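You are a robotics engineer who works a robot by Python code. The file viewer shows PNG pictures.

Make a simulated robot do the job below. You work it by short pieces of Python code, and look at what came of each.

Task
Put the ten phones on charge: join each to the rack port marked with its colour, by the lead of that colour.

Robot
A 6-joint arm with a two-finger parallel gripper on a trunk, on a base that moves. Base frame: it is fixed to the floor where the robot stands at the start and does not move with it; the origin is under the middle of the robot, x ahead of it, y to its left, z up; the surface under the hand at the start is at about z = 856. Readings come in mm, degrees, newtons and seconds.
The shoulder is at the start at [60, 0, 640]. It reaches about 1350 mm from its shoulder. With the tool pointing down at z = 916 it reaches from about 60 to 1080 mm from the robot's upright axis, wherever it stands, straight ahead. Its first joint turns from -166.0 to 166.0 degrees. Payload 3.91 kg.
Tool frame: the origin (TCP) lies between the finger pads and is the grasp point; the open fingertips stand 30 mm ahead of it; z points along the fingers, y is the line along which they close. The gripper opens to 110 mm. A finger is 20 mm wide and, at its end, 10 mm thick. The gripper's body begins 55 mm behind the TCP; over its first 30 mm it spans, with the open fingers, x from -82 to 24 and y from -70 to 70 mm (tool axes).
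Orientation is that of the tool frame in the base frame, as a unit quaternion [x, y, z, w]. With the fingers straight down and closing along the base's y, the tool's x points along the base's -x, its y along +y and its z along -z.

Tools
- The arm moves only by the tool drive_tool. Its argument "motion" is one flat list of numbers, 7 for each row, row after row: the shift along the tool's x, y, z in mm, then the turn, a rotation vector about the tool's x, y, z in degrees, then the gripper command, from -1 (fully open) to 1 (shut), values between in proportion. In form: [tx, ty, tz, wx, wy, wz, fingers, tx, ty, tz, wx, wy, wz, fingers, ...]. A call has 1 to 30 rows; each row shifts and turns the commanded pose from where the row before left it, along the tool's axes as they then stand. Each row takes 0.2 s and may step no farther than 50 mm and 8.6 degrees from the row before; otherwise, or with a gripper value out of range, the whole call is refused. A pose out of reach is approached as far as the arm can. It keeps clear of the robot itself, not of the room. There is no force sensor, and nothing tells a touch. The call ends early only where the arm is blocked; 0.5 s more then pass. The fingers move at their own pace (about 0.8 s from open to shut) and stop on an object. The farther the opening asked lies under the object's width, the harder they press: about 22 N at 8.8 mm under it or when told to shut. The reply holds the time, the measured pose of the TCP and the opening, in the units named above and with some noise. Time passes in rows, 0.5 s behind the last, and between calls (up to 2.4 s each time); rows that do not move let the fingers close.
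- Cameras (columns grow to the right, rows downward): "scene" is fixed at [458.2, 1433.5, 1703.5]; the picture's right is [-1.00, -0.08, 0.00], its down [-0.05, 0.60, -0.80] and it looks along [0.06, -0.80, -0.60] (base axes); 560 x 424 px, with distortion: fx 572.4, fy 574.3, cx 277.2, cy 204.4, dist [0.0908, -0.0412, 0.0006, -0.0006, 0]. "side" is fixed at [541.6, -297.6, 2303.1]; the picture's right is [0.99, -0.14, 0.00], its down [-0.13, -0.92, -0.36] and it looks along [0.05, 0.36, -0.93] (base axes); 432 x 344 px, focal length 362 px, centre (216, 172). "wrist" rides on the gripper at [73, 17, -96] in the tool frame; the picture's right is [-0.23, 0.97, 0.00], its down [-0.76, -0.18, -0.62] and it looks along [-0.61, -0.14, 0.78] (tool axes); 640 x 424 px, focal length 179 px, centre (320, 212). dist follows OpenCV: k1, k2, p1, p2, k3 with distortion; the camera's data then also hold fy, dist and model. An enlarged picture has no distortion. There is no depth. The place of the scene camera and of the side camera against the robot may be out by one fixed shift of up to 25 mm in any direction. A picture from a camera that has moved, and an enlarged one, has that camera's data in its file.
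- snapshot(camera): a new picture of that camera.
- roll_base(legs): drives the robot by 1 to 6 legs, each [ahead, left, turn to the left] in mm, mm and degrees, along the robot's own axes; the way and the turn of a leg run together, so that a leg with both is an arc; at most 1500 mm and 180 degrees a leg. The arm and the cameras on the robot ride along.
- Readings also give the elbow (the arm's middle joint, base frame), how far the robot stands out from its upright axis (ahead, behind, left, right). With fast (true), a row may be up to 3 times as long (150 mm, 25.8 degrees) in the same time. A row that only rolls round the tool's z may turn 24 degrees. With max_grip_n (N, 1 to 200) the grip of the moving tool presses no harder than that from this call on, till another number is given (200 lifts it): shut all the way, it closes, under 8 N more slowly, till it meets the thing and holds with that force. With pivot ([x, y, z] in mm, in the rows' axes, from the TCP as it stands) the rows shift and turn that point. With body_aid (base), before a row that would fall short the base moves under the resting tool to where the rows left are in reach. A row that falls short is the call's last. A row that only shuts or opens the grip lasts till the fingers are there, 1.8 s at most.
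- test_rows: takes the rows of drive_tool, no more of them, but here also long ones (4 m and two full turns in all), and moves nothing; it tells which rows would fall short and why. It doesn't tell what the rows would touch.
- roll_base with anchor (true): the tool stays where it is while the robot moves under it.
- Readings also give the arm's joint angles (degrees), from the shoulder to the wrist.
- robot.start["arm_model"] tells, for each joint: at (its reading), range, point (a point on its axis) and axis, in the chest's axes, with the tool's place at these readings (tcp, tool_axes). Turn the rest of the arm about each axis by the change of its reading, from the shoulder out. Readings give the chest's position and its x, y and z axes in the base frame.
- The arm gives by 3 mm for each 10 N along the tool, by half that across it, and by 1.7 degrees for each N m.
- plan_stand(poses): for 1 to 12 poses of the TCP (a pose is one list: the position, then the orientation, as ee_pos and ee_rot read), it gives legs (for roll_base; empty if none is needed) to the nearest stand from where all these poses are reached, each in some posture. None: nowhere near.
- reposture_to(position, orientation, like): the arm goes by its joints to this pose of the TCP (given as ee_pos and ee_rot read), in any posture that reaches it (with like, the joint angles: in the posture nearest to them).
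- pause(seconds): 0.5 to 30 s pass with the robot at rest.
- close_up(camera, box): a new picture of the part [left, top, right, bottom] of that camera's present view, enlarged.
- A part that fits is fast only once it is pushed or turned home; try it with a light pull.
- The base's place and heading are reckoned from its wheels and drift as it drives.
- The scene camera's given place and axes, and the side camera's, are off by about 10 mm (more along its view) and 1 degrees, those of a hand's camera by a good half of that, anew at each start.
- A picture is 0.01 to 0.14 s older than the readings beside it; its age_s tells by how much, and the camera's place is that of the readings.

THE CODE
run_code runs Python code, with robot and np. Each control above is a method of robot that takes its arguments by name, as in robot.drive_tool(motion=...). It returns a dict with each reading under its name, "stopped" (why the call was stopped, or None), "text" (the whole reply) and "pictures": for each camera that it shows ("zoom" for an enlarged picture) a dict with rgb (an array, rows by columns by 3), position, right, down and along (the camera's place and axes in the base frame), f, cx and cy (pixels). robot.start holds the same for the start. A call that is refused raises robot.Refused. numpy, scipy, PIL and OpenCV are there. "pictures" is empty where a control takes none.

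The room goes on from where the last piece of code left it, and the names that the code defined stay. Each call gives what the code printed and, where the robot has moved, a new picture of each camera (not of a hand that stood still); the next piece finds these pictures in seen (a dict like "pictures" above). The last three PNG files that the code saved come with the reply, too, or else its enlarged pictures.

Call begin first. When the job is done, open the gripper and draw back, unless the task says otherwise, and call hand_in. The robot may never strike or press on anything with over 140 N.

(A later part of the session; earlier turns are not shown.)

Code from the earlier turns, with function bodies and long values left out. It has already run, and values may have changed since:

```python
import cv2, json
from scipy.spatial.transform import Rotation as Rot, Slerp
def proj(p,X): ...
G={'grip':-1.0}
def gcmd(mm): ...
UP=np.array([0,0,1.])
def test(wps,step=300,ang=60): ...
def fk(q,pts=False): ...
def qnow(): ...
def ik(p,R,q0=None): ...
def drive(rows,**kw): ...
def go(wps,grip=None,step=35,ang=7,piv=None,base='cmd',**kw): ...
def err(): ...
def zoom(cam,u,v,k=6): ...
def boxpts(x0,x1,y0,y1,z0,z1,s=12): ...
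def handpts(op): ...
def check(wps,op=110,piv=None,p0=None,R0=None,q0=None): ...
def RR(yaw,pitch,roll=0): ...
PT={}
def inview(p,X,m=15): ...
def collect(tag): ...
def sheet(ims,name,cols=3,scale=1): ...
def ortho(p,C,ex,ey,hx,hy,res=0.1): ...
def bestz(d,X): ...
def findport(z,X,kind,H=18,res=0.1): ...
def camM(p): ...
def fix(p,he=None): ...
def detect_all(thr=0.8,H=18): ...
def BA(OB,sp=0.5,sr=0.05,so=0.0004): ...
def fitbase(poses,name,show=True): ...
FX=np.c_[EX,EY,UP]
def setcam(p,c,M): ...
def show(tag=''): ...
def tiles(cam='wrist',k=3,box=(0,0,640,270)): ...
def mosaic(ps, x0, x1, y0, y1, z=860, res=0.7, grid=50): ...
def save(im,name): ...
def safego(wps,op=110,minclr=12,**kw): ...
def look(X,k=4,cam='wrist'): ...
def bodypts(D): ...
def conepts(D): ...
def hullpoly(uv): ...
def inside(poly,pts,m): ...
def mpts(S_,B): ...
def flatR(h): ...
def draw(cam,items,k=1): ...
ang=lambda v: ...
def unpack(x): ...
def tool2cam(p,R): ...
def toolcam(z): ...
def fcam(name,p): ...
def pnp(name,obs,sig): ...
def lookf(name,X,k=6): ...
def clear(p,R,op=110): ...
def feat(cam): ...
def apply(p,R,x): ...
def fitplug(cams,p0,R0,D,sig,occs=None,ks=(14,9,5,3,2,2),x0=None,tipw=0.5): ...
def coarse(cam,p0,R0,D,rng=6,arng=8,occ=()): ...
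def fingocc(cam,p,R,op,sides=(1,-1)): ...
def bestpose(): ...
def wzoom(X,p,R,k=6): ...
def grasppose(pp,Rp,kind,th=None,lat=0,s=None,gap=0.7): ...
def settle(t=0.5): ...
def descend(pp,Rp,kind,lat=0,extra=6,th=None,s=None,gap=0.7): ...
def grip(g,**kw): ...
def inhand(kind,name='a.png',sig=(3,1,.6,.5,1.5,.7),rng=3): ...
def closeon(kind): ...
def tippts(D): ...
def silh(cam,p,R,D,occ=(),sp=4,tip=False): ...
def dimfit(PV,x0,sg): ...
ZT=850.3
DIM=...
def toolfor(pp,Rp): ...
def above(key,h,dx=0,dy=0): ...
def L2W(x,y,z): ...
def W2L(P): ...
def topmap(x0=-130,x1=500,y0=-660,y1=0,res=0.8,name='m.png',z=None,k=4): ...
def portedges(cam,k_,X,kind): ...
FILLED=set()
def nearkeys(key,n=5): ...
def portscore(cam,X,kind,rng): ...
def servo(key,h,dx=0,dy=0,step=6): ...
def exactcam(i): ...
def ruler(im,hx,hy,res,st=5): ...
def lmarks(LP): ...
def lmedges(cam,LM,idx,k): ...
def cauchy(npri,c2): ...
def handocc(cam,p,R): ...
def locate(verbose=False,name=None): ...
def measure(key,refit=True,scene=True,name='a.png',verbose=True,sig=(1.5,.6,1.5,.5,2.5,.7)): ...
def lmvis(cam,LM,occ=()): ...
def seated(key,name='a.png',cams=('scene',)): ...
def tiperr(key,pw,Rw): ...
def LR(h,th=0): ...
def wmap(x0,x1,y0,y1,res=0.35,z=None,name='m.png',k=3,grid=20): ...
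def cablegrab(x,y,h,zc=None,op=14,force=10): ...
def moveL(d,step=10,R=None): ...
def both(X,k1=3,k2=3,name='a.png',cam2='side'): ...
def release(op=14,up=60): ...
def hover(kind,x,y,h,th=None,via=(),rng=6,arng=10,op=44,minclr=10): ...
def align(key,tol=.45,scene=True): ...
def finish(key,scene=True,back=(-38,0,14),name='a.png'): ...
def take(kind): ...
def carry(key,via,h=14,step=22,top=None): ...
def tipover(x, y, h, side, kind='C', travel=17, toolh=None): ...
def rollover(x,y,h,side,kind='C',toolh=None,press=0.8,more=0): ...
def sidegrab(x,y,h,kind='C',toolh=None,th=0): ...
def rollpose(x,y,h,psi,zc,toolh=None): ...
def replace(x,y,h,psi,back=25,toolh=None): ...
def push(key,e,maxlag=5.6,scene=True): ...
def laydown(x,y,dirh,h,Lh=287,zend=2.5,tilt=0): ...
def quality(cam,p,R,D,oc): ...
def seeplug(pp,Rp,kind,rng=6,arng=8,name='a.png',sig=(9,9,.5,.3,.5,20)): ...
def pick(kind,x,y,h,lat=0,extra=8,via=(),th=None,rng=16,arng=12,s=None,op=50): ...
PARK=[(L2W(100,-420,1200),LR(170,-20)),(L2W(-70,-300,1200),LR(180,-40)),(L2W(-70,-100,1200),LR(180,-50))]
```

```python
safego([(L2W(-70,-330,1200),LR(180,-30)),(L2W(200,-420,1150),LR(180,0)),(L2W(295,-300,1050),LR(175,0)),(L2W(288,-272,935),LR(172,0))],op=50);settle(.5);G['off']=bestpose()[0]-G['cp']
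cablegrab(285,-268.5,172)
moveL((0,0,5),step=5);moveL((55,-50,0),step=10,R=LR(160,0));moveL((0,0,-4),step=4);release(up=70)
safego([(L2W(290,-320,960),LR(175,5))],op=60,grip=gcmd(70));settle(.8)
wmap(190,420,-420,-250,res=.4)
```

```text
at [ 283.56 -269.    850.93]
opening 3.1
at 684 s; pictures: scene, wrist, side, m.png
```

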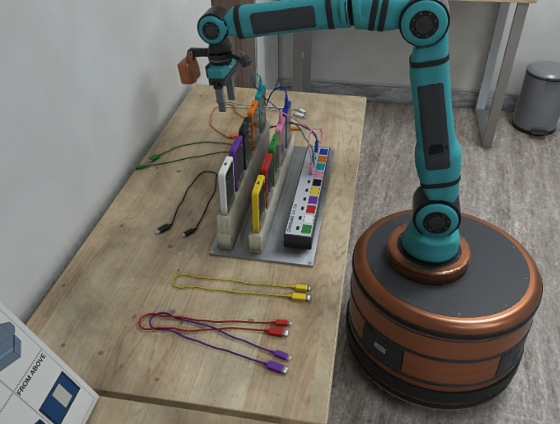

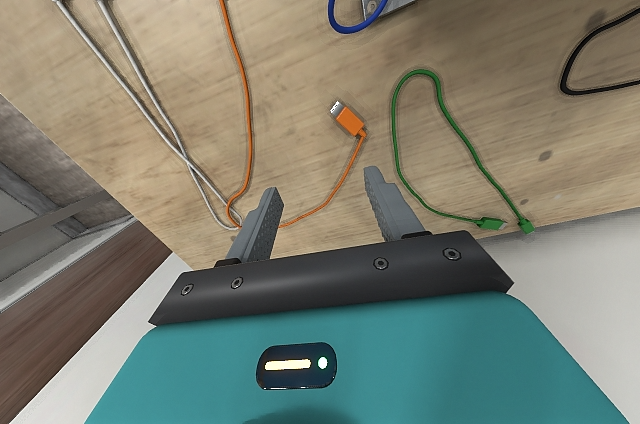

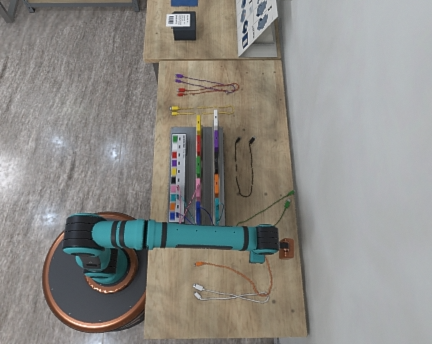

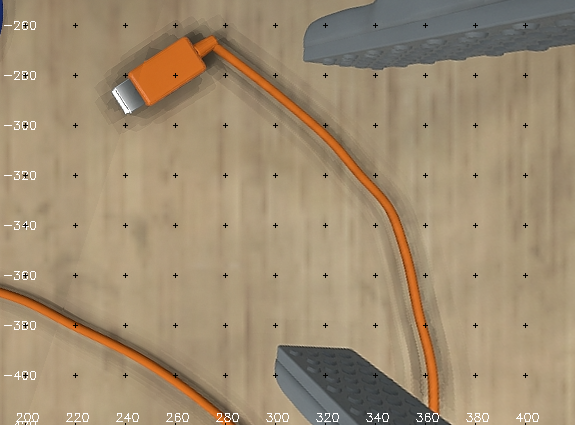

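```python
pick('A',256,-278,211,rng=8)
carry('r_orange',[(L2W(230,-330,960),LR(195,10)),(L2W(80,-350,1010),LR(180,-20)),(L2W(-55,-310,1030),LR(180,-50)),(L2W(-65,-150,1020),LR(180,-60)),(L2W(-60,-133,975),LR(180,-62))],top=15)
e=align('r_orange');both(L2W(50,-250,920),3,3,name='b.png')
```

```text
plug [ 255.86 -278.49  854.67] -146.9 q 1.0 tilt [0.16 0.13] off [-2.7   0.75  1.47]
local [ 255.86 -278.49  854.67] -146.9
plug [ 255.96 -278.14  854.7 ] -147.2 q 0.99 tilt [ 0.14 -0.01] off [-2.62  1.06  2.85]
plug [ 256.15 -278.32  854.52] -146.8 q 0.82 tilt [0.12 0.03] off [-1.72  0.68  1.66]
open 23.9 corner in plug frame [ 4.3   0.33 -0.27]
in hand [12.93  0.   36.77] tilt 27.9 {'n': 197, 'inl': 0.71, 'med': 0.41, 'x': array([-0., -0., -0.,  0., -0.,  0.])} open 14.8
loc {'n': 153, 'inl': 0.86, 'med': 0.15, 'x': array([-0.43, -0.08,  0.34,  0.06, -0.02, -0.02])}
fit {'n': 246, 'inl': 0.75, 'med': 0.38, 'x': array([ 0.19,  0.25, -0.74,  0.18, -0.44,  0.63])} rel [12.75 -0.25 37.52] 27.4
tip err x,y,height [ 2.48 -0.27 14.86] angles [-0.42  0.37  0.1 ] off [-1.78  0.6   3.52] open 14.8
tip err x,y,height [-0.8  -0.16  3.45] angles [0.37 0.66 0.06] off [-1.65  0.05  2.91] open 14.8
tip err x,y,height [-0.72  0.2   1.76] angles [ 0.13  0.97 -0.1 ] off [-2.45  0.37  2.78] open 14.8
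tip err x,y,height [ 0.86 -0.15  2.24] angles [-0.22 -0.75 -0.27] off [-1.85  0.31  3.16] open 14.8
tip err x,y,height [ 0.55 -0.17  1.59] angles [ 0.2  -0.25 -0.36] off [-1.54  0.12  3.17] open 14.8
tip err x,y,height [ 0.22 -0.16  1.03] angles [-0.47 -0.78  0.01] off [-1.92  0.3   2.63] open 14.8
at 709 s; pictures: scene, wrist, side, a.png, b.png
```

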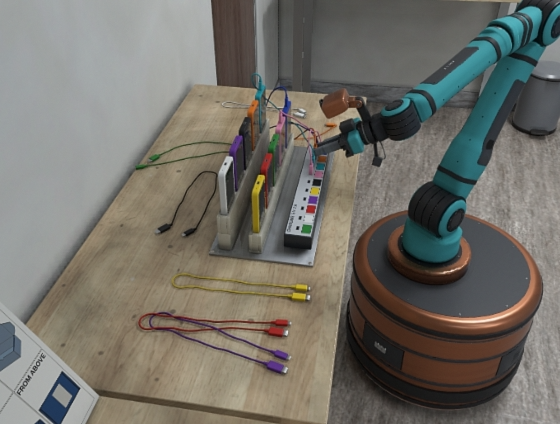

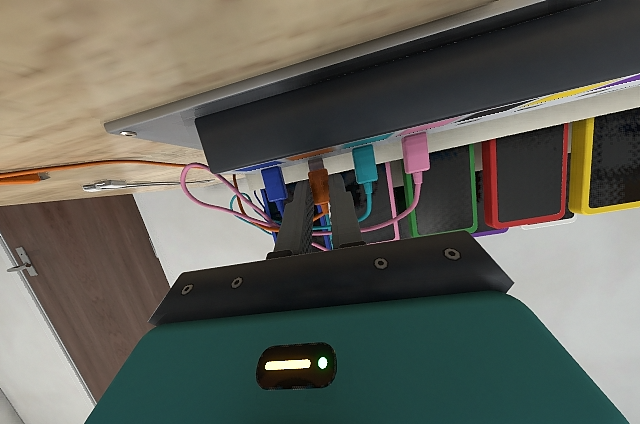

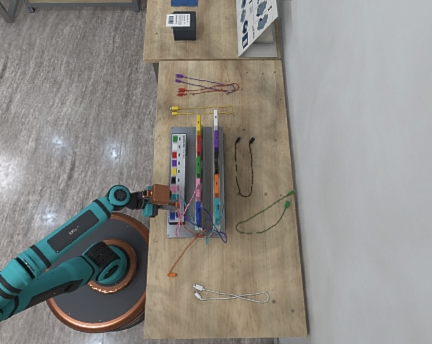

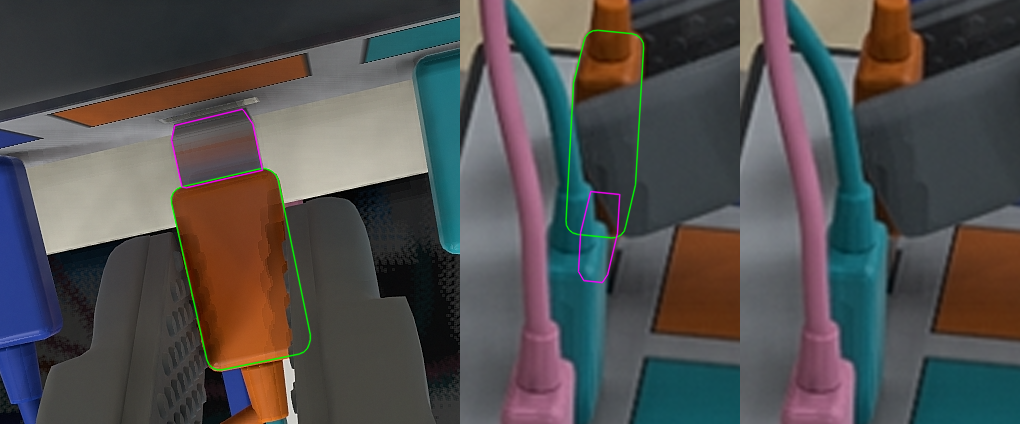

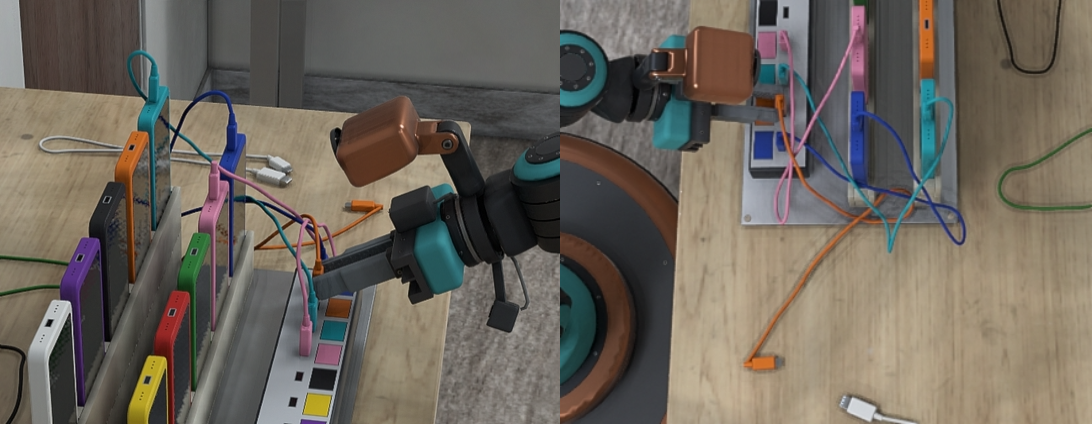

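```python
print(G['rel'][0],np.degrees(np.arctan2(G['rel'][1][2,0],G['rel'][1][0,0])))
ok=push('r_orange',e)
if ok:
    finish('r_orange')
    safego([(L2W(-80,-140,1080),LR(180,-50)),(L2W(-80,-330,1080),LR(180,-30)),(L2W(-40,-390,960),LR(180,0))],op=110,grip=-1);settle(.8)
    wmap(-110,30,-440,-320,res=.3)
```

```text
[12.63 -0.27 37.74] 27.719153577927095
tip err x,y,height [ 3.66 -1.15 -1.68] angles [-0.67 -6.72 -0.05] off [-1.97 -0.53  3.66] open 14.8
tip err x,y,height [ 4.33 -0.8  -3.1 ] angles [-0.85 -8.04 -0.16] off [-1.6  -0.08  4.57] open 14.8
tip err x,y,height [ 4.67 -0.6  -4.17] angles [-1.12 -8.84 -0.09] off [-1.33 -0.03  5.87] open 14.8
tip err x,y,height [ 4.84 -0.28 -5.91] angles [-1.39 -9.18 -0.26] off [-1.17  0.49  6.49] open 14.8
tip err x,y,height [ 4.76 -0.77 -8.21] angles [-1.54 -9.01 -0.14] off [-1.63  0.05  6.39] open 14.8
tip err x,y,height [ 5.  -0.8 -8.2] angles [-1.53 -9.86  0.18] off [-1.92  0.03  8.59] open 14.8
tip err x,y,height [ 5.04 -0.79 -8.19] angles [ -1.68 -10.13   0.51] off [-1.81 -0.    9.75] open 14.8
end: proud by 0.66, lag 7.1, slip 0.22
at 718 s; pictures: scene, wrist, side, a.png
```

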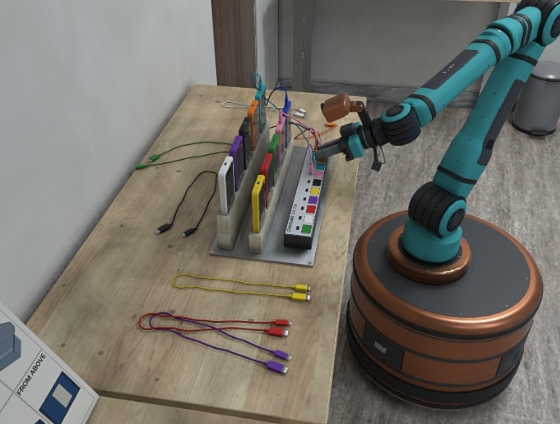

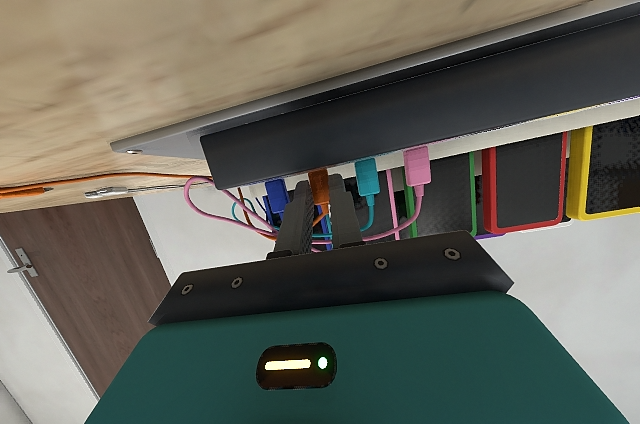

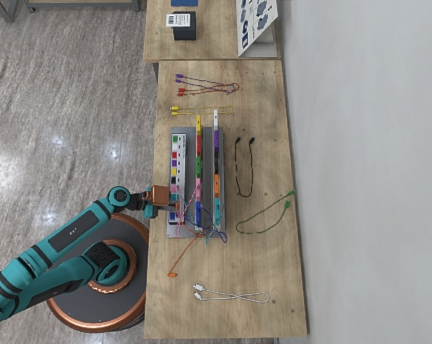

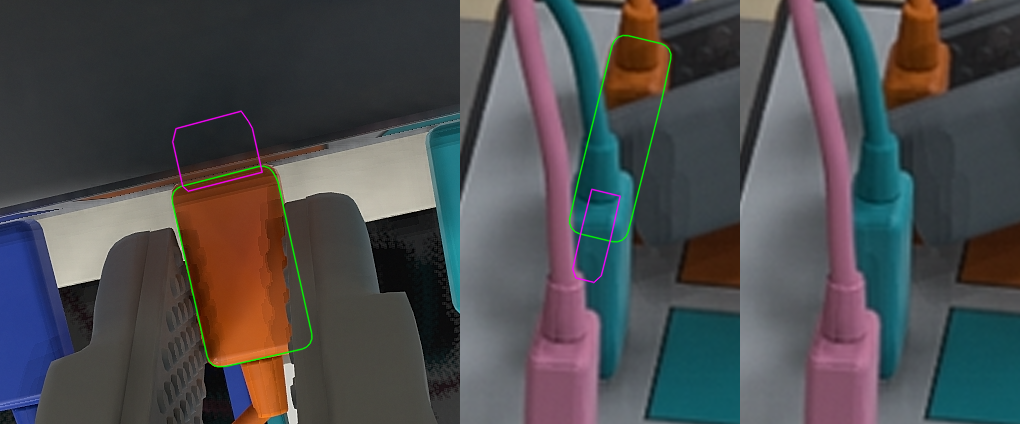

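```python
def plugocc(cam,key):
    out=[]
    for k in FILLED:
        if k!=key and np.linalg.norm(PT[k]-cam['position'])<np.linalg.norm(PT[key]-cam['position'])-10 and cam['position'][1]>1000:
            out.append(proj(cam,boxpts(-6,6,-9,9,0,29,50)@FX.T+PT[k]));out.append(proj(cam,boxpts(-4,6,-4,4,29,60,50)@FX.T+PT[k]))
    return out
def measure(key,refit=True,scene=True,name='a.png',verbose=True,sig=(1.5,.6,1.,.5,1.5,.7)):
    D=DIM[G['kind']];p,R=locate(verbose);G['off']=p-G['cp'];G['tp']=(p,R)
    pw,Rw=p+R@G['rel'][0],R@G['rel'][1];op=max(G['r']['opening'],D['W']-1)
    z=wzoom(pw-Rw[:,0]*5,p,R,5.5);cams=[z];occ=[fingocc(z,p,R,op,sides=(1,))]
    sc=lookf('scene',pw);ks=(9,6,4,3,2,2)
    if scene: cams.append(sc);occ.append(fingocc(sc,p,R,op,sides=(1,))+plugocc(sc,key))
    else: sig=(1.5,.6,.05,.3,.05,.5)
    if (pw+Rw[:,0]*D['l'])[2]<PT[key][2]+.3:
        for c,o in zip(cams,occ): o.append(proj(c,boxpts(-2,2,-7,7,-14,0.3,50)@FX.T+PT[key]))
        sig=(1.,.2,.03,.1,.05,.2);ks=(5,3,2,2)
    if refit:
        pw,Rw=fitplug(cams,pw,Rw,D,sig,occ,ks=ks);G['rel']=(R.T@(pw-p),R.T@Rw)
        if verbose: print('fit',G['fit']['inl'],G['fit']['x'],'rel',G['rel'][0],round(np.degrees(np.arctan2(G['rel'][1][2,0],G['rel'][1][0,0])),1))
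    e,a=tiperr(key,pw,Rw);print('tip',e,'ang',a,'offz %.1f'%G['off'][2],'loc',G['loc']['n'],G['loc']['inl'])
    if name:
        u,v=proj(sc,pw)[0].astype(int);im=draw(sc,[(pw,Rw,D)],3);u=np.clip(u,70,490);v=np.clip(v,71,349)
        raw=cv2.resize(sc['rgb'],None,fx=3,fy=3,interpolation=cv2.INTER_CUBIC)
        save(np.hstack([draw(z,[(pw,Rw,D)])[:,150:500],im[v*3-212:v*3+212,u*3-110:u*3+110],raw[v*3-212:v*3+212,u*3-110:u*3+110]]),name)
    G['pw']=(pw,Rw);return e,a
t_=np.radians(27.6);a_=np.array([np.cos(t_),0,np.sin(t_)]);w_=np.array([0,-1.,0]);G['rel']=(np.array([12.6,-.27,37.6]),np.c_[a_,w_,np.cross(a_,w_)])
measure('r_orange',scene=False,name=None)
finish('r_orange',scene=False)
safego([(L2W(-80,-140,1080),LR(180,-50)),(L2W(-80,-330,1080),LR(180,-30)),(L2W(-40,-390,960),LR(180,0))],op=110,grip=-1);settle(.8)
wmap(-110,30,-440,-320,res=.3)
```

```text
loc {'n': 62, 'inl': 0.84, 'med': 0.21, 'x': array([-0.33,  0.  , -0.13, -0.  ,  0.  ,  0.02])}
fit 0.65 [-0.23 -0.09 -0.    0.01 -0.    0.15] rel [12.39 -0.18 37.49] 27.6
tip [ 0.78 -0.04 -8.75] ang [ 0.04 -1.69  0.92] offz 9.8 loc 62 0.84
pull: tip [ 0.86 -0.09 -8.78] ang [-0.41 -0.25  0.71] offz 2.1 loc 53 0.98
r_orange front face [ 0.2  -0.27 -0.12] angles [-0.15 -0.64 -1.05] 0.84
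at 732 s; pictures: scene, wrist, side, a.png, m.png
```

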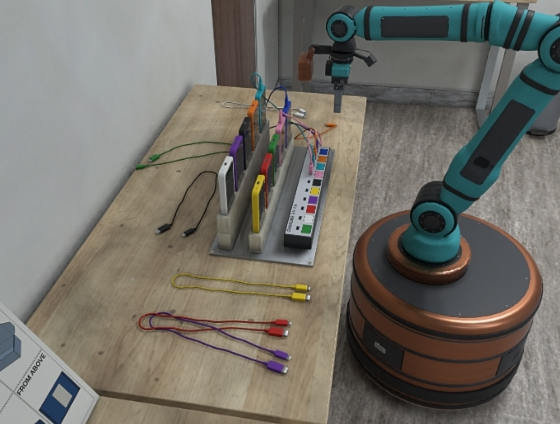

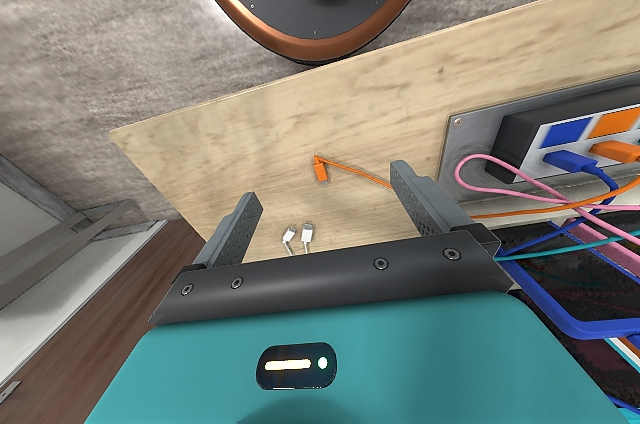

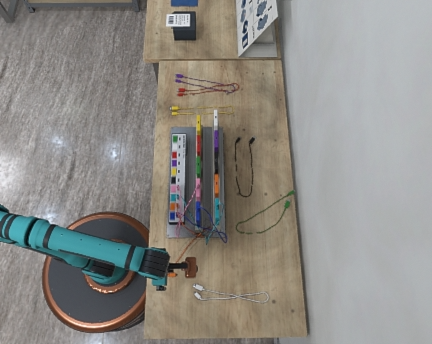

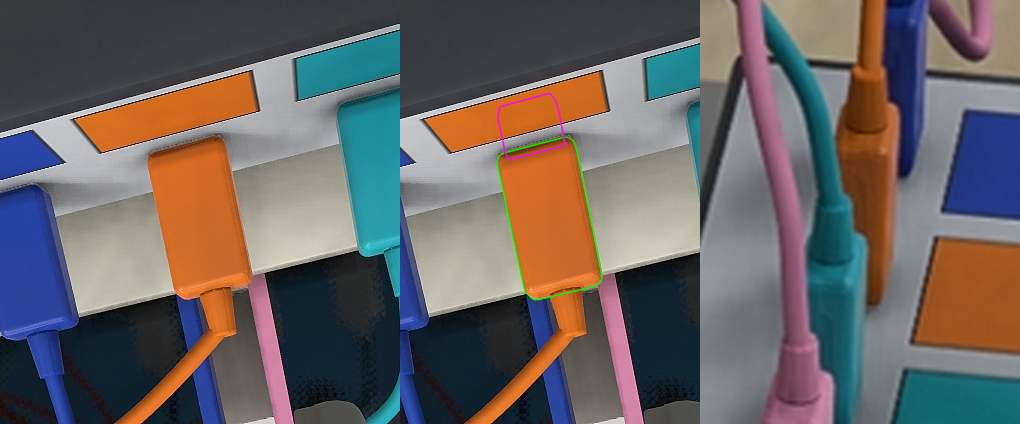

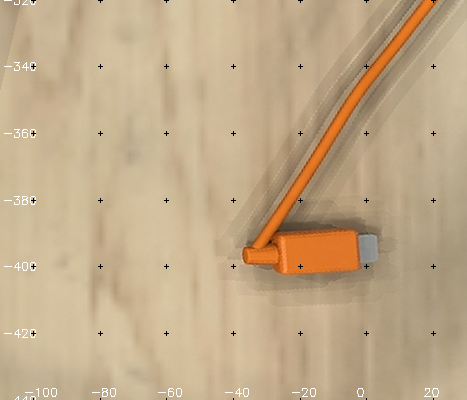

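```python
def sweep(pts,h,z=1.5,step=5):
    R=LR(h,0);P_=[L2W(x,y,ZT+30+z) for x,y in pts]
    safego([(P_[0]+UP*30-G['off'],R)],op=2,grip=gcmd(1));settle(.8);G['off']=bestpose()[0]-G['cp']
    go([(P_[0]+UP*12-G['off'],R)]+[(p-G['off'],R) for p in P_],step=step);settle();moveL((0,0,60),step=15)
    go([(G['cp'],G['cR'])]*3,grip=gcmd(70));settle(.8)
sweep([(-34+36*np.cos(np.radians(a)),-397+36*np.sin(np.radians(a))) for a in (33,15,0,-15,-30,-45,-60,-72)],180)
wmap(-90,30,-460,-350,res=.3)
```

```text
at 743 s; pictures: scene, wrist, side, m.png
```

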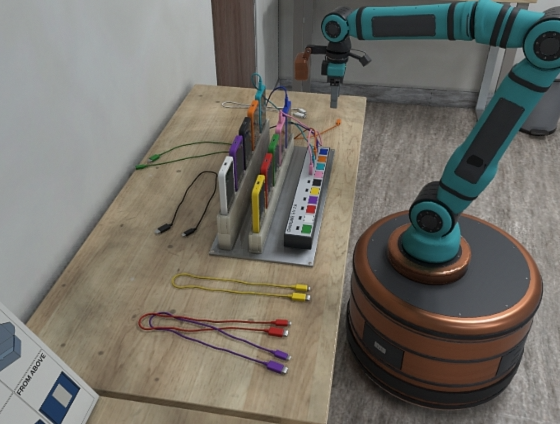

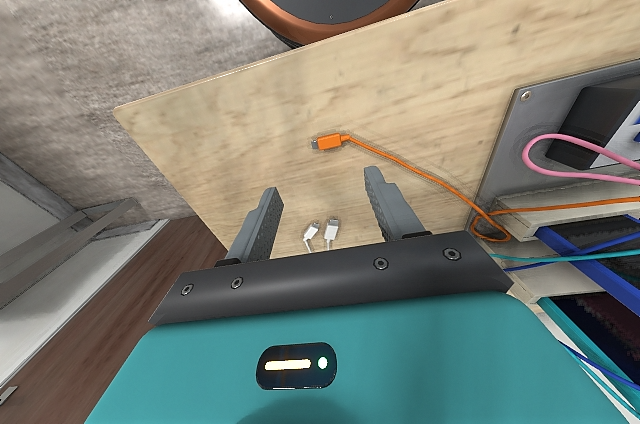

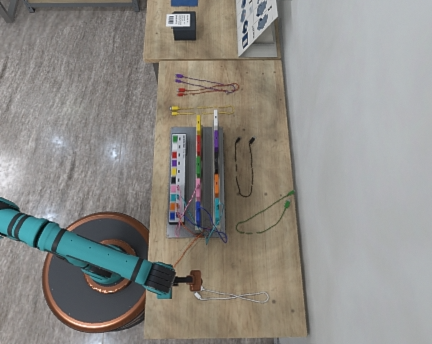

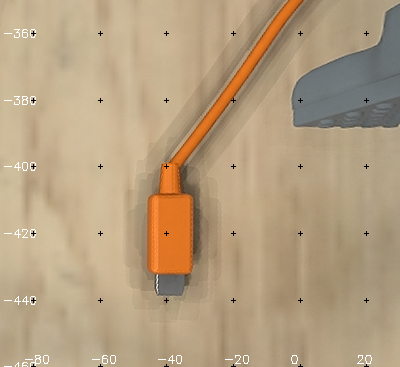

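```python
pick('C',-39,-420,271,via=[(L2W(-40,-430,960),LR(240,5))],rng=8)
carry('p_orange',[(L2W(-30,-430,950),LR(250,10)),(L2W(10,-390,1050),LR(210,-15)),(L2W(50,-300,1150),LR(180,-40)),(L2W(70,-130,1170),LR(180,-60))],top=50)
e=align('p_orange');both(L2W(90,-180,1020),3,3,name='b.png')
```

```text
plug [ -40.02 -419.08  854.12] -90.6 q 1.0 tilt [ 0.08 -0.09] off [-1.08  0.12  2.94]
local [ -40.02 -419.08  854.12] -90.6
plug [ -40.55 -419.32  854.15] -90.8 q 0.86 tilt [ 0.06 -0.07] off [-1.32 -0.14  2.59]
plug [ -40.2  -418.97  854.  ] -91.0 q 0.98 tilt [ 0.09 -0.09] off [-0.23 -0.11  3.57]
open 20.2 corner in plug frame [1.77 0.52 1.91]
in hand [10.64 -0.31 37.8 ] tilt 27.3 {'n': 145, 'inl': 0.79, 'med': 0.22, 'x': array([ 0.03,  0.31,  0.56,  0.23, -0.11,  1.14])} open 11.5
loc {'n': 44, 'inl': 1.0, 'med': 0.16, 'x': array([-0.32,  0.56,  0.52,  0.05, -0.01, -0.03])}
fit 0.8 [ 0.11  0.18 -0.92  0.01 -0.35  0.04] rel [10.31 -0.49 38.67] 26.9
tip [ 3.55 -1.21 17.1 ] ang [0.01 0.25 0.13] offz 5.7 loc 44 1.0
tip [-0.6   0.05  2.62] ang [0.08 0.67 0.15] offz 4.3 loc 67 0.96
tip [-0.42  0.2   2.49] ang [0.16 0.28 0.01] offz 4.9 loc 64 1.0
at 766 s; pictures: scene, wrist, side, a.png, b.png
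```

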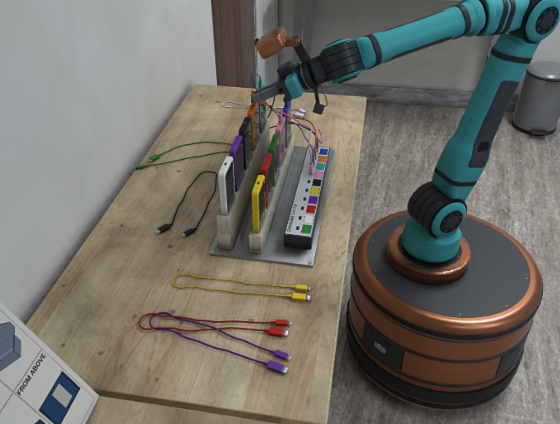

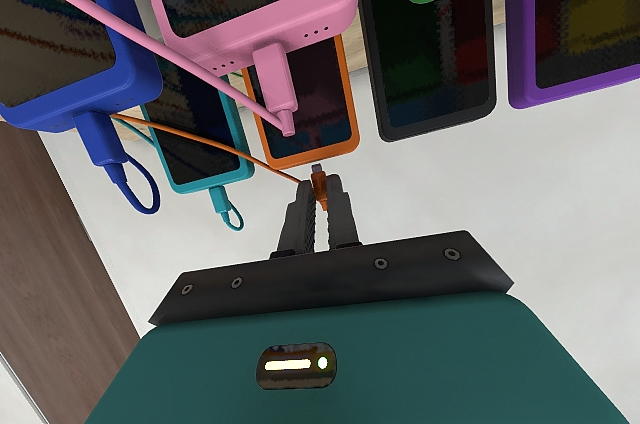

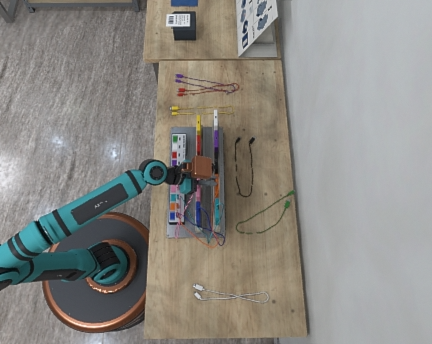

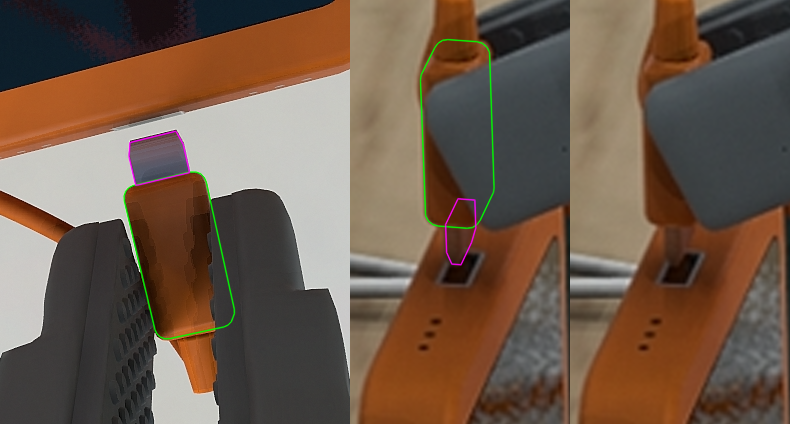

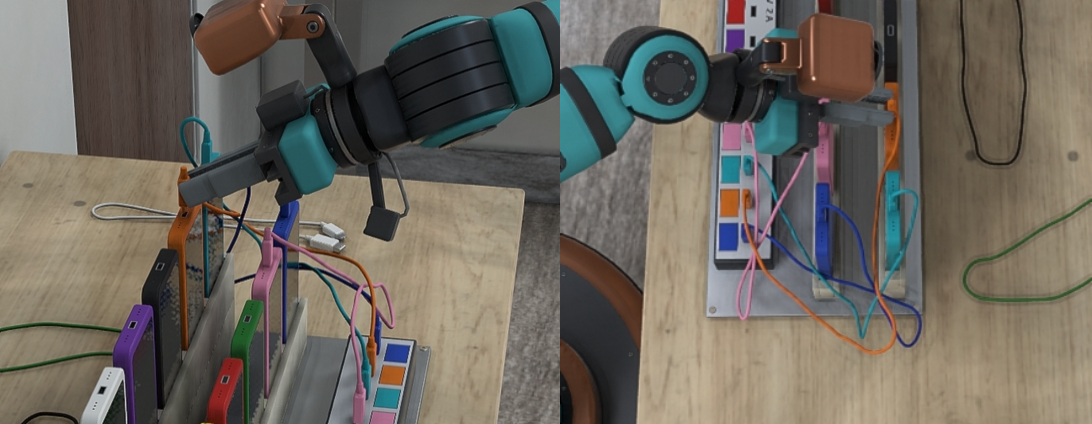

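```python
ok=push('p_orange',e)
if ok:
    finish('p_orange',back=(-32,0,28))
    safego([(L2W(-40,-100,1200),LR(180,-50))],op=20)
    topmap(-130,500,-280,620,res=.85)
```

```text
tip [-0.34 -0.16 -0.9 ] ang [0.18 0.1  0.17] offz 6.9 loc 69 0.94
tip [-0.66 -0.26 -1.98] ang [ 0.24 -0.2   0.09] offz 7.4 loc 68 0.84
tip [-1.13 -0.38 -2.84] ang [ 0.32 -0.31  0.12] offz 9.0 loc 71 0.8
tip [-0.33 -0.32 -6.12] ang [ 0.25 -0.15  0.13] offz 8.0 loc 74 0.97
tip [-0.3  -0.37 -6.22] ang [ 0.22 -0.53  0.21] offz 10.2 loc 73 0.82
end: proud by 0.03, lag 5.3, slip 0.33
pull: tip [ 0.73 -0.24 -6.12] ang [0.17 0.61 0.1 ] offz 4.3 loc 73 0.73
p_orange front face [ 0.07 -0.21 -0.19] angles [ 0.13  0.03 -0.03] 0.93
at 783 s; pictures: scene, wrist, side, a.png, m.png
```

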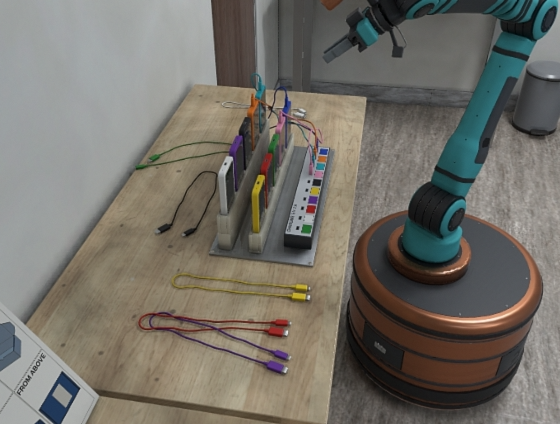

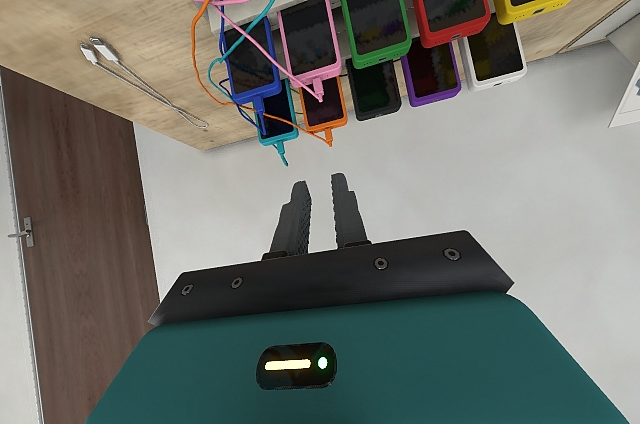

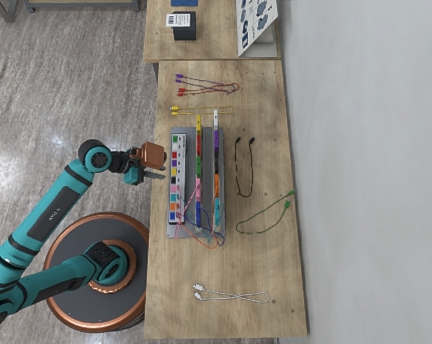

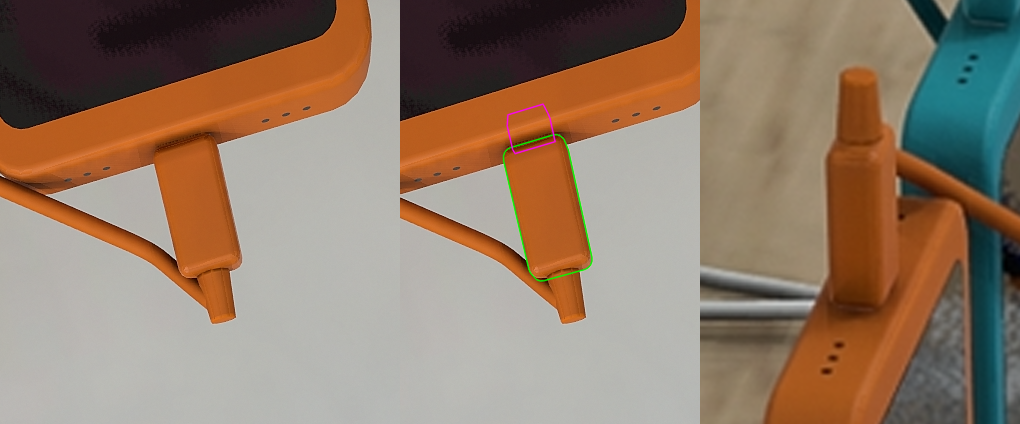

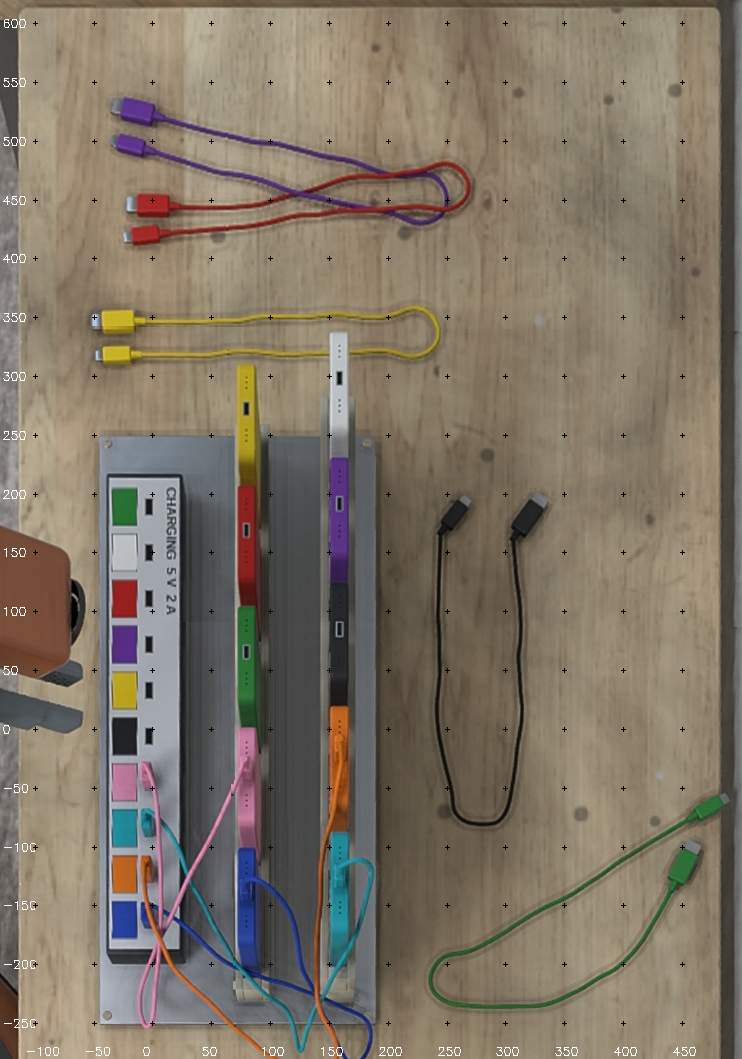

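```python
pick('C',-31,318,180,lat=0.7,extra=6,via=[(L2W(-60,250,1150),LR(180,-35)),(L2W(-30,330,1020),LR(180,0))],rng=8)
carry('p_yellow',[(L2W(-20,320,960),LR(180,5)),(L2W(30,290,1070),LR(180,-35)),(L2W(50,215,1100),LR(180,-58))],top=25)
e=align('p_yellow');both(L2W(60,280,950),2.5,3,name='b.png')
```

```text
plug [-31.44 318.38 854.52] 181.5 q 0.98 tilt [-0.16  0.12] off [-2.43  0.47  7.45]
local [-31.44 318.38 854.52] 181.5
plug [-31.33 318.37 854.29] 181.5 q 0.96 tilt [-0.02  0.  ] off [-2.18 -0.44  7.4 ]
plug [-30.96 318.47 854.31] 181.5 q 0.9 tilt [-0.    0.01] off [-1.72 -0.82  7.49]
open 18.5 corner in plug frame [1.6  1.01 0.66]
in hand [11.   -0.24 37.2 ] tilt 27.7 {'n': 146, 'inl': 0.88, 'med': 0.25, 'x': array([-0.13,  0.24,  0.22, -0.03, -0.24,  1.28])} open 11.5
loc {'n': 176, 'inl': 0.92, 'med': 0.08, 'x': array([ 0.51,  1.35,  0.13,  0.01, -0.03,  0.03])}
fit 0.76 [ 0.06  0.   -0.94 -0.03 -0.81 -0.57] rel [10.61 -0.25 38.06] 26.9
tip [ 1.56 -1.8  18.3 ] ang [0.54 0.78 0.09] offz 6.8 loc 176 0.92
tip [-0.01 -0.3   4.24] ang [-0.03 -0.14  0.12] offz 7.0 loc 176 0.88
tip [-0.03  0.63  2.01] ang [0.1  0.03 0.11] offz 7.1 loc 177 0.87
tip [0.16 0.64 1.38] ang [0.21 0.03 0.06] offz 6.6 loc 176 0.88
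tip [-0.53 -0.8   1.73] ang [0.17 0.05 0.03] offz 6.8 loc 179 0.89
tip [ 0.43 -0.6   1.14] ang [0.2  0.1  0.07] offz 6.3 loc 178 0.81
tip [0.4  0.32 1.61] ang [0.13 0.07 0.02] offz 6.3 loc 175 0.87
at 809 s; pictures: scene, wrist, side, a.png, b.png
```

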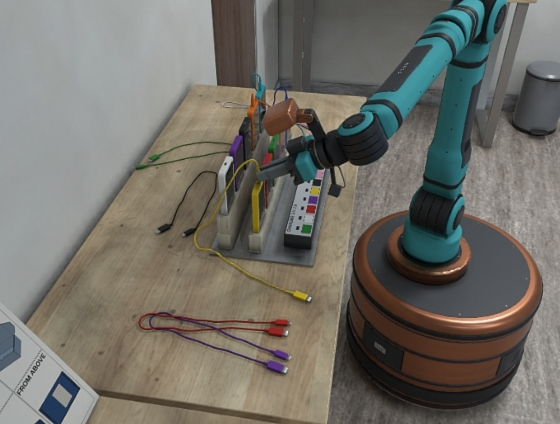

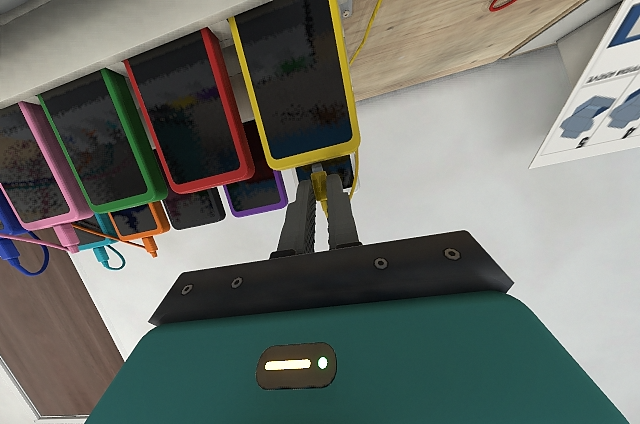

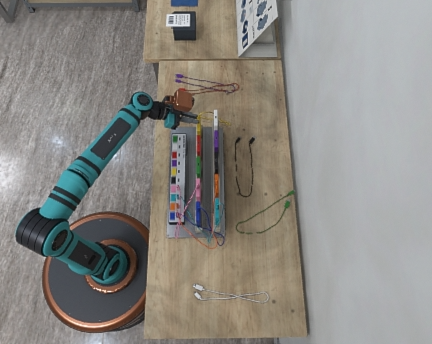

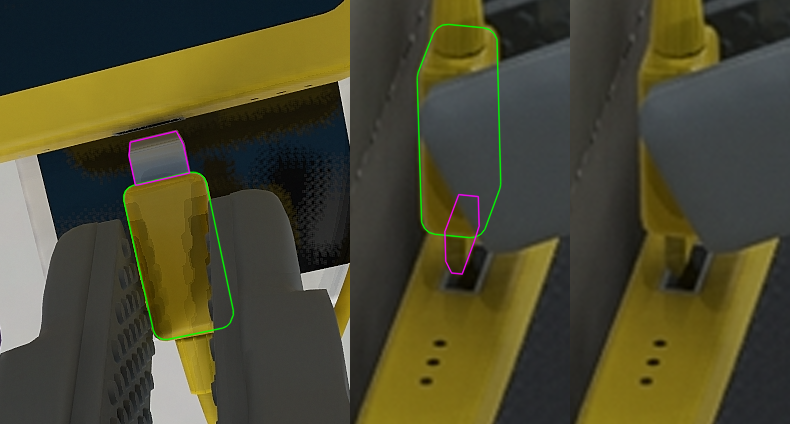

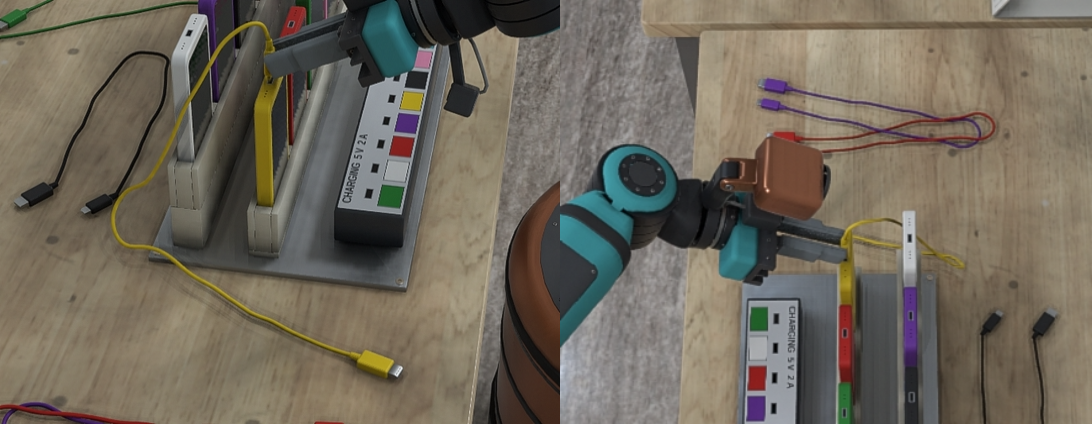

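```python
def resync():
    settle();p,R=bestpose();print('resync',p-G['cp'],np.degrees(Rot.from_matrix(R@G['cR'].T).as_rotvec()));G['cp']=p.copy();G['cR']=R.copy();G['off']=np.zeros(3)
def carry(key,via,h=14,step=22,top=None,**kw):
    pt,Rt=above(key,h);off=G['off']+[-1.,0,.5];wps=list(via)+[(pt+[0,0,30 if top is None else top]-off,Rt),(pt-off,Rt)]
    safego(wps,op=DIM[G['kind']]['W'],step=step,ang=6);settle(1);return measure(key,verbose=True,**kw)
ok=push('p_yellow',e)
if ok:
    finish('p_yellow');resync()
    hover('A',-31,347,178,via=[(L2W(-40,260,1100),LR(180,-35)),(L2W(-30,350,1010),LR(180,0))],rng=16,arng=24,op=50)
```

```text
tip [ 0.1   0.33 -1.08] ang [ 0.12 -0.25 -0.07] offz 8.1 loc 178 0.8
tip [-0.17  0.44 -1.51] ang [ 0.22 -0.4  -0.02] offz 9.4 loc 177 0.86
tip [-0.03  0.33 -3.01] ang [ 0.33 -0.63  0.04] offz 10.2 loc 170 0.88
tip [ 0.01  0.2  -6.22] ang [ 0.31 -0.55  0.04] offz 9.3 loc 165 0.88
tip [-0.04  0.13 -6.38] ang [ 0.27 -0.84  0.11] offz 11.5 loc 165 0.92
end: proud by -0.13, lag 5.2, slip 0.24
pull: tip [ 0.57  0.13 -6.36] ang [-0.05  0.08 -0.02] offz 5.6 loc 163 0.82
p_yellow front face [0.15 0.32 0.01] angles [ 0.2  -0.    0.86] 0.72
resync [-2.45 -2.3   7.15] [ 0.25 -0.16  0.17]
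plug [-32.73 343.37 854.84] 162.2 q 1.0 tilt [-0.02  0.09] off [-2.9  -0.1   1.28]
local [-32.73 343.37 854.84] 162.2
at 830 s; pictures: scene, wrist, side, a.png
```

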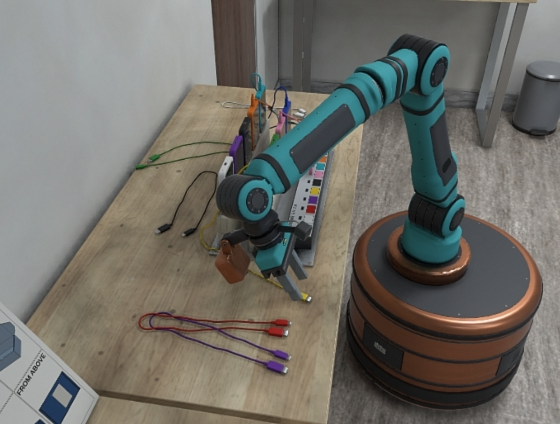

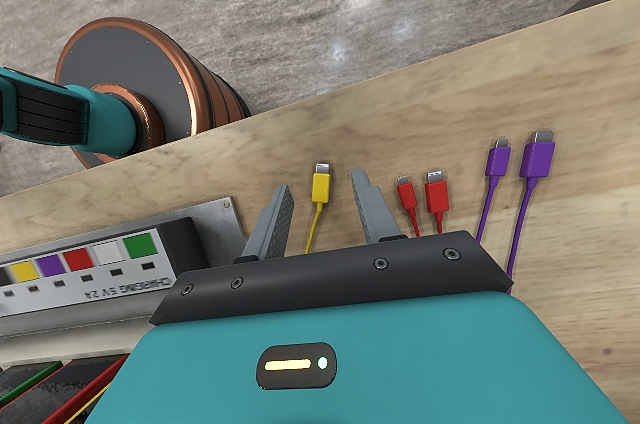

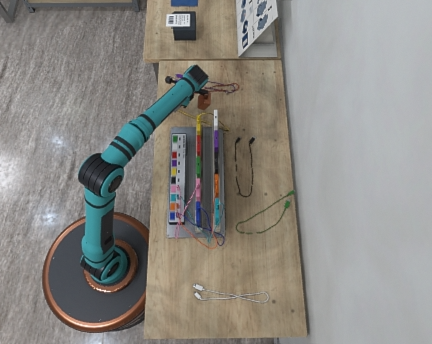

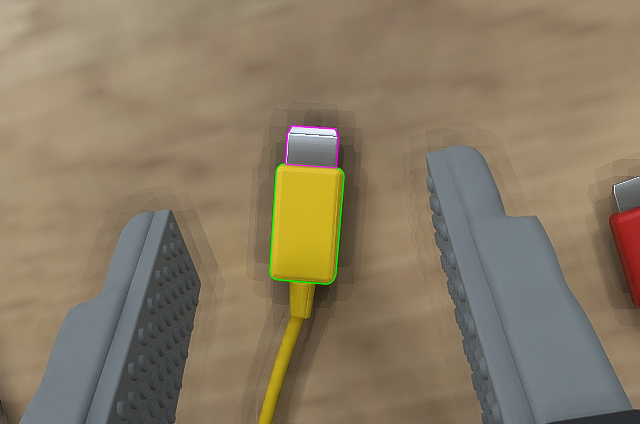

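```python
print(clear(*grasppose(*G['pl'],'A'),24))
pick('A',-32.7,343.4,162.2,rng=5)
carry('r_yellow',[(L2W(-30,345,960),LR(172,10)),(L2W(-10,300,1010),LR(180,-25)),(L2W(15,200,1000),LR(180,-58)),(L2W(20,50,990),LR(180,-62))],top=30)
e=align('r_yellow');both(L2W(40,160,960),2.5,3,name='b.png')
```

```text
[ 56.17  21.48  20.02   0.74 312.94]
plug [-32.79 343.14 855.39] 162.2 q 1.0 tilt [-0.16  0.49] off [-1.   -0.49  0.54]
local [-32.79 343.14 855.39] 162.2
plug [-32.39 343.53 855.12] 162.4 q 1.0 tilt [-0.11  0.23] off [-0.56 -0.66  0.78]
plug [-32.46 343.22 855.79] 162.2 q 1.0 tilt [-0.07  0.21] off [-0.14 -0.38  1.4 ]
open 23.5 corner in plug frame [ 4.93 -0.55  0.18]
in hand [12.    0.   37.34] tilt 29.1 {'n': 194, 'inl': 0.53, 'med': 0.58, 'x': array([-0., -0.,  0.,  0.,  0., -0.])} open 14.9
loc {'n': 187, 'inl': 0.78, 'med': 0.19, 'x': array([-0.59,  0.43,  0.08, -0.11, -0.02,  0.02])}
fit 0.76 [ 0.17  0.18  0.15  0.   -1.65  0.39] rel [12.23 -0.18 37.29] 27.5
tip [-0.44 -1.35 13.44] ang [-0.44  2.04 -0.08] offz 1.7 loc 187 0.78
tip [-0.15  0.47  3.92] ang [-0.18 -0.11  0.43] offz 1.5 loc 181 0.78
tip [0.27 1.35 0.54] ang [ 0.2   0.23 -0.32] offz 0.1 loc 172 0.83
tip [-0.13  0.26  2.32] ang [-0.22 -0.36 -0.34] offz 0.4 loc 175 0.78
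at 850 s; pictures: scene, wrist, side, a.png, b.png
```

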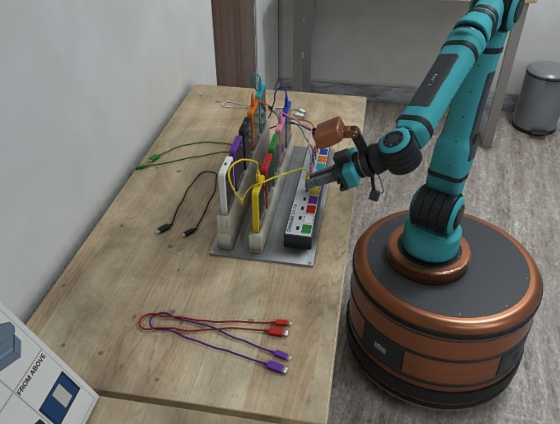

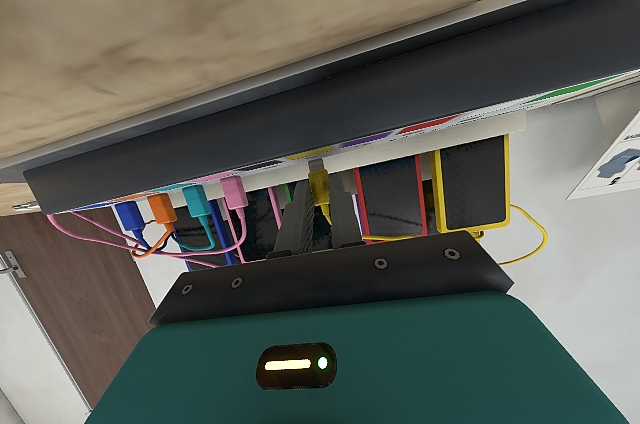

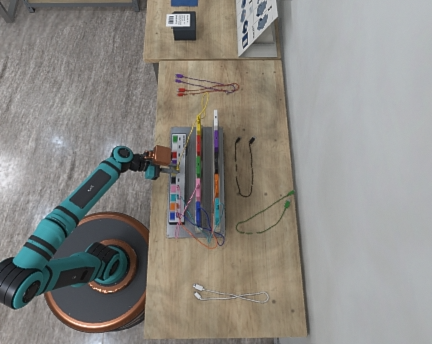

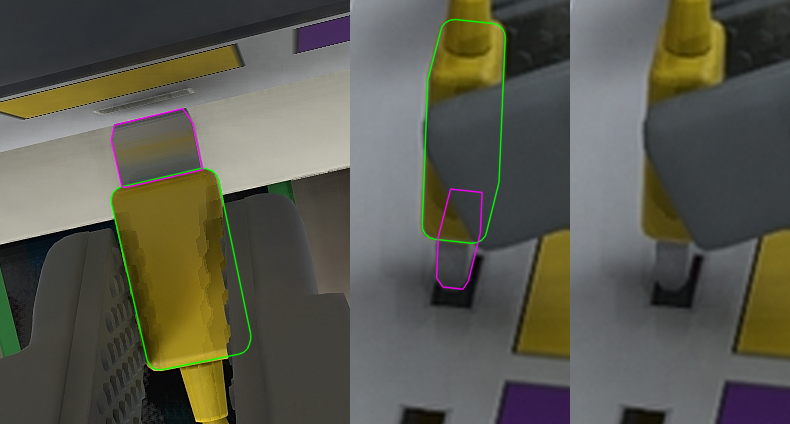

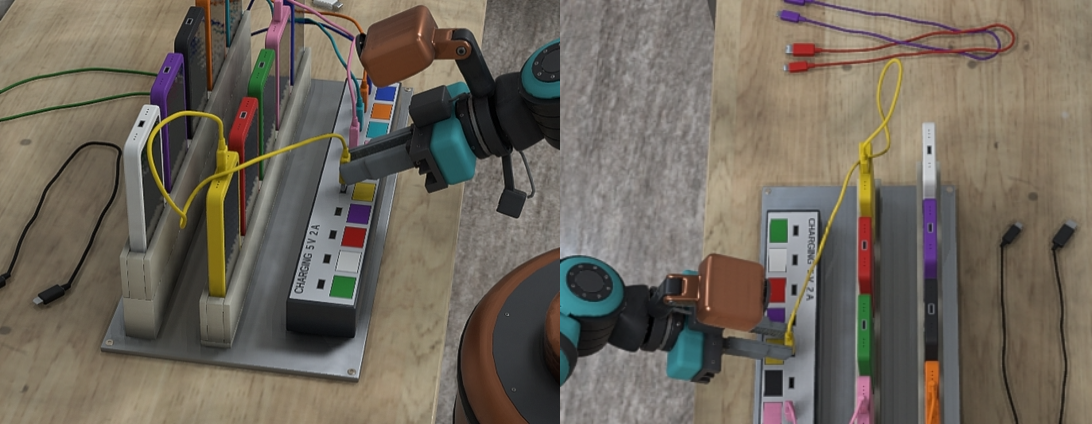

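```python
ok=push('r_yellow',e)
if ok:
    finish('r_yellow')
    safego([(L2W(-70,100,1100),LR(180,-45)),(L2W(-40,400,1130),LR(180,-25)),(L2W(150,470,1060),LR(180,-10)),(L2W(200,470,975),LR(180,-5))],op=110,grip=-1);settle(.8)
    wmap(90,300,400,510,res=.25)
```

```text
tip [-0.47  0.31 -2.26] ang [-0.28 -0.51 -0.39] offz 1.1 loc 161 0.8
tip [-0.2   0.02 -3.45] ang [-0.35 -0.7  -0.36] offz 2.3 loc 154 0.81
tip [-0.3   0.08 -3.8 ] ang [-0.39 -0.73 -0.42] offz 4.4 loc 46 0.74
tip [-0.24  0.21 -7.43] ang [-0.24 -0.76 -0.46] offz 3.1 loc 43 0.81
tip [-0.33  0.18 -9.25] ang [-0.2  -1.07 -0.42] offz 3.6 loc 24 1.0
tip [-0.15  0.03 -9.45] ang [-0.28 -1.39 -0.3 ] offz 5.7 loc 24 0.96
end: proud by -0.60, lag 5.3, slip 0.25
pull: tip [-0.18 -0.01 -8.56] ang [-0.35 -0.23 -0.19] offz 0.7 loc 45 0.64
r_yellow front face [-0.18  0.03 -0.12] angles [-0.38 -0.38 -0.61] 0.97
at 875 s; pictures: scene, wrist, side, a.png, m.png
```

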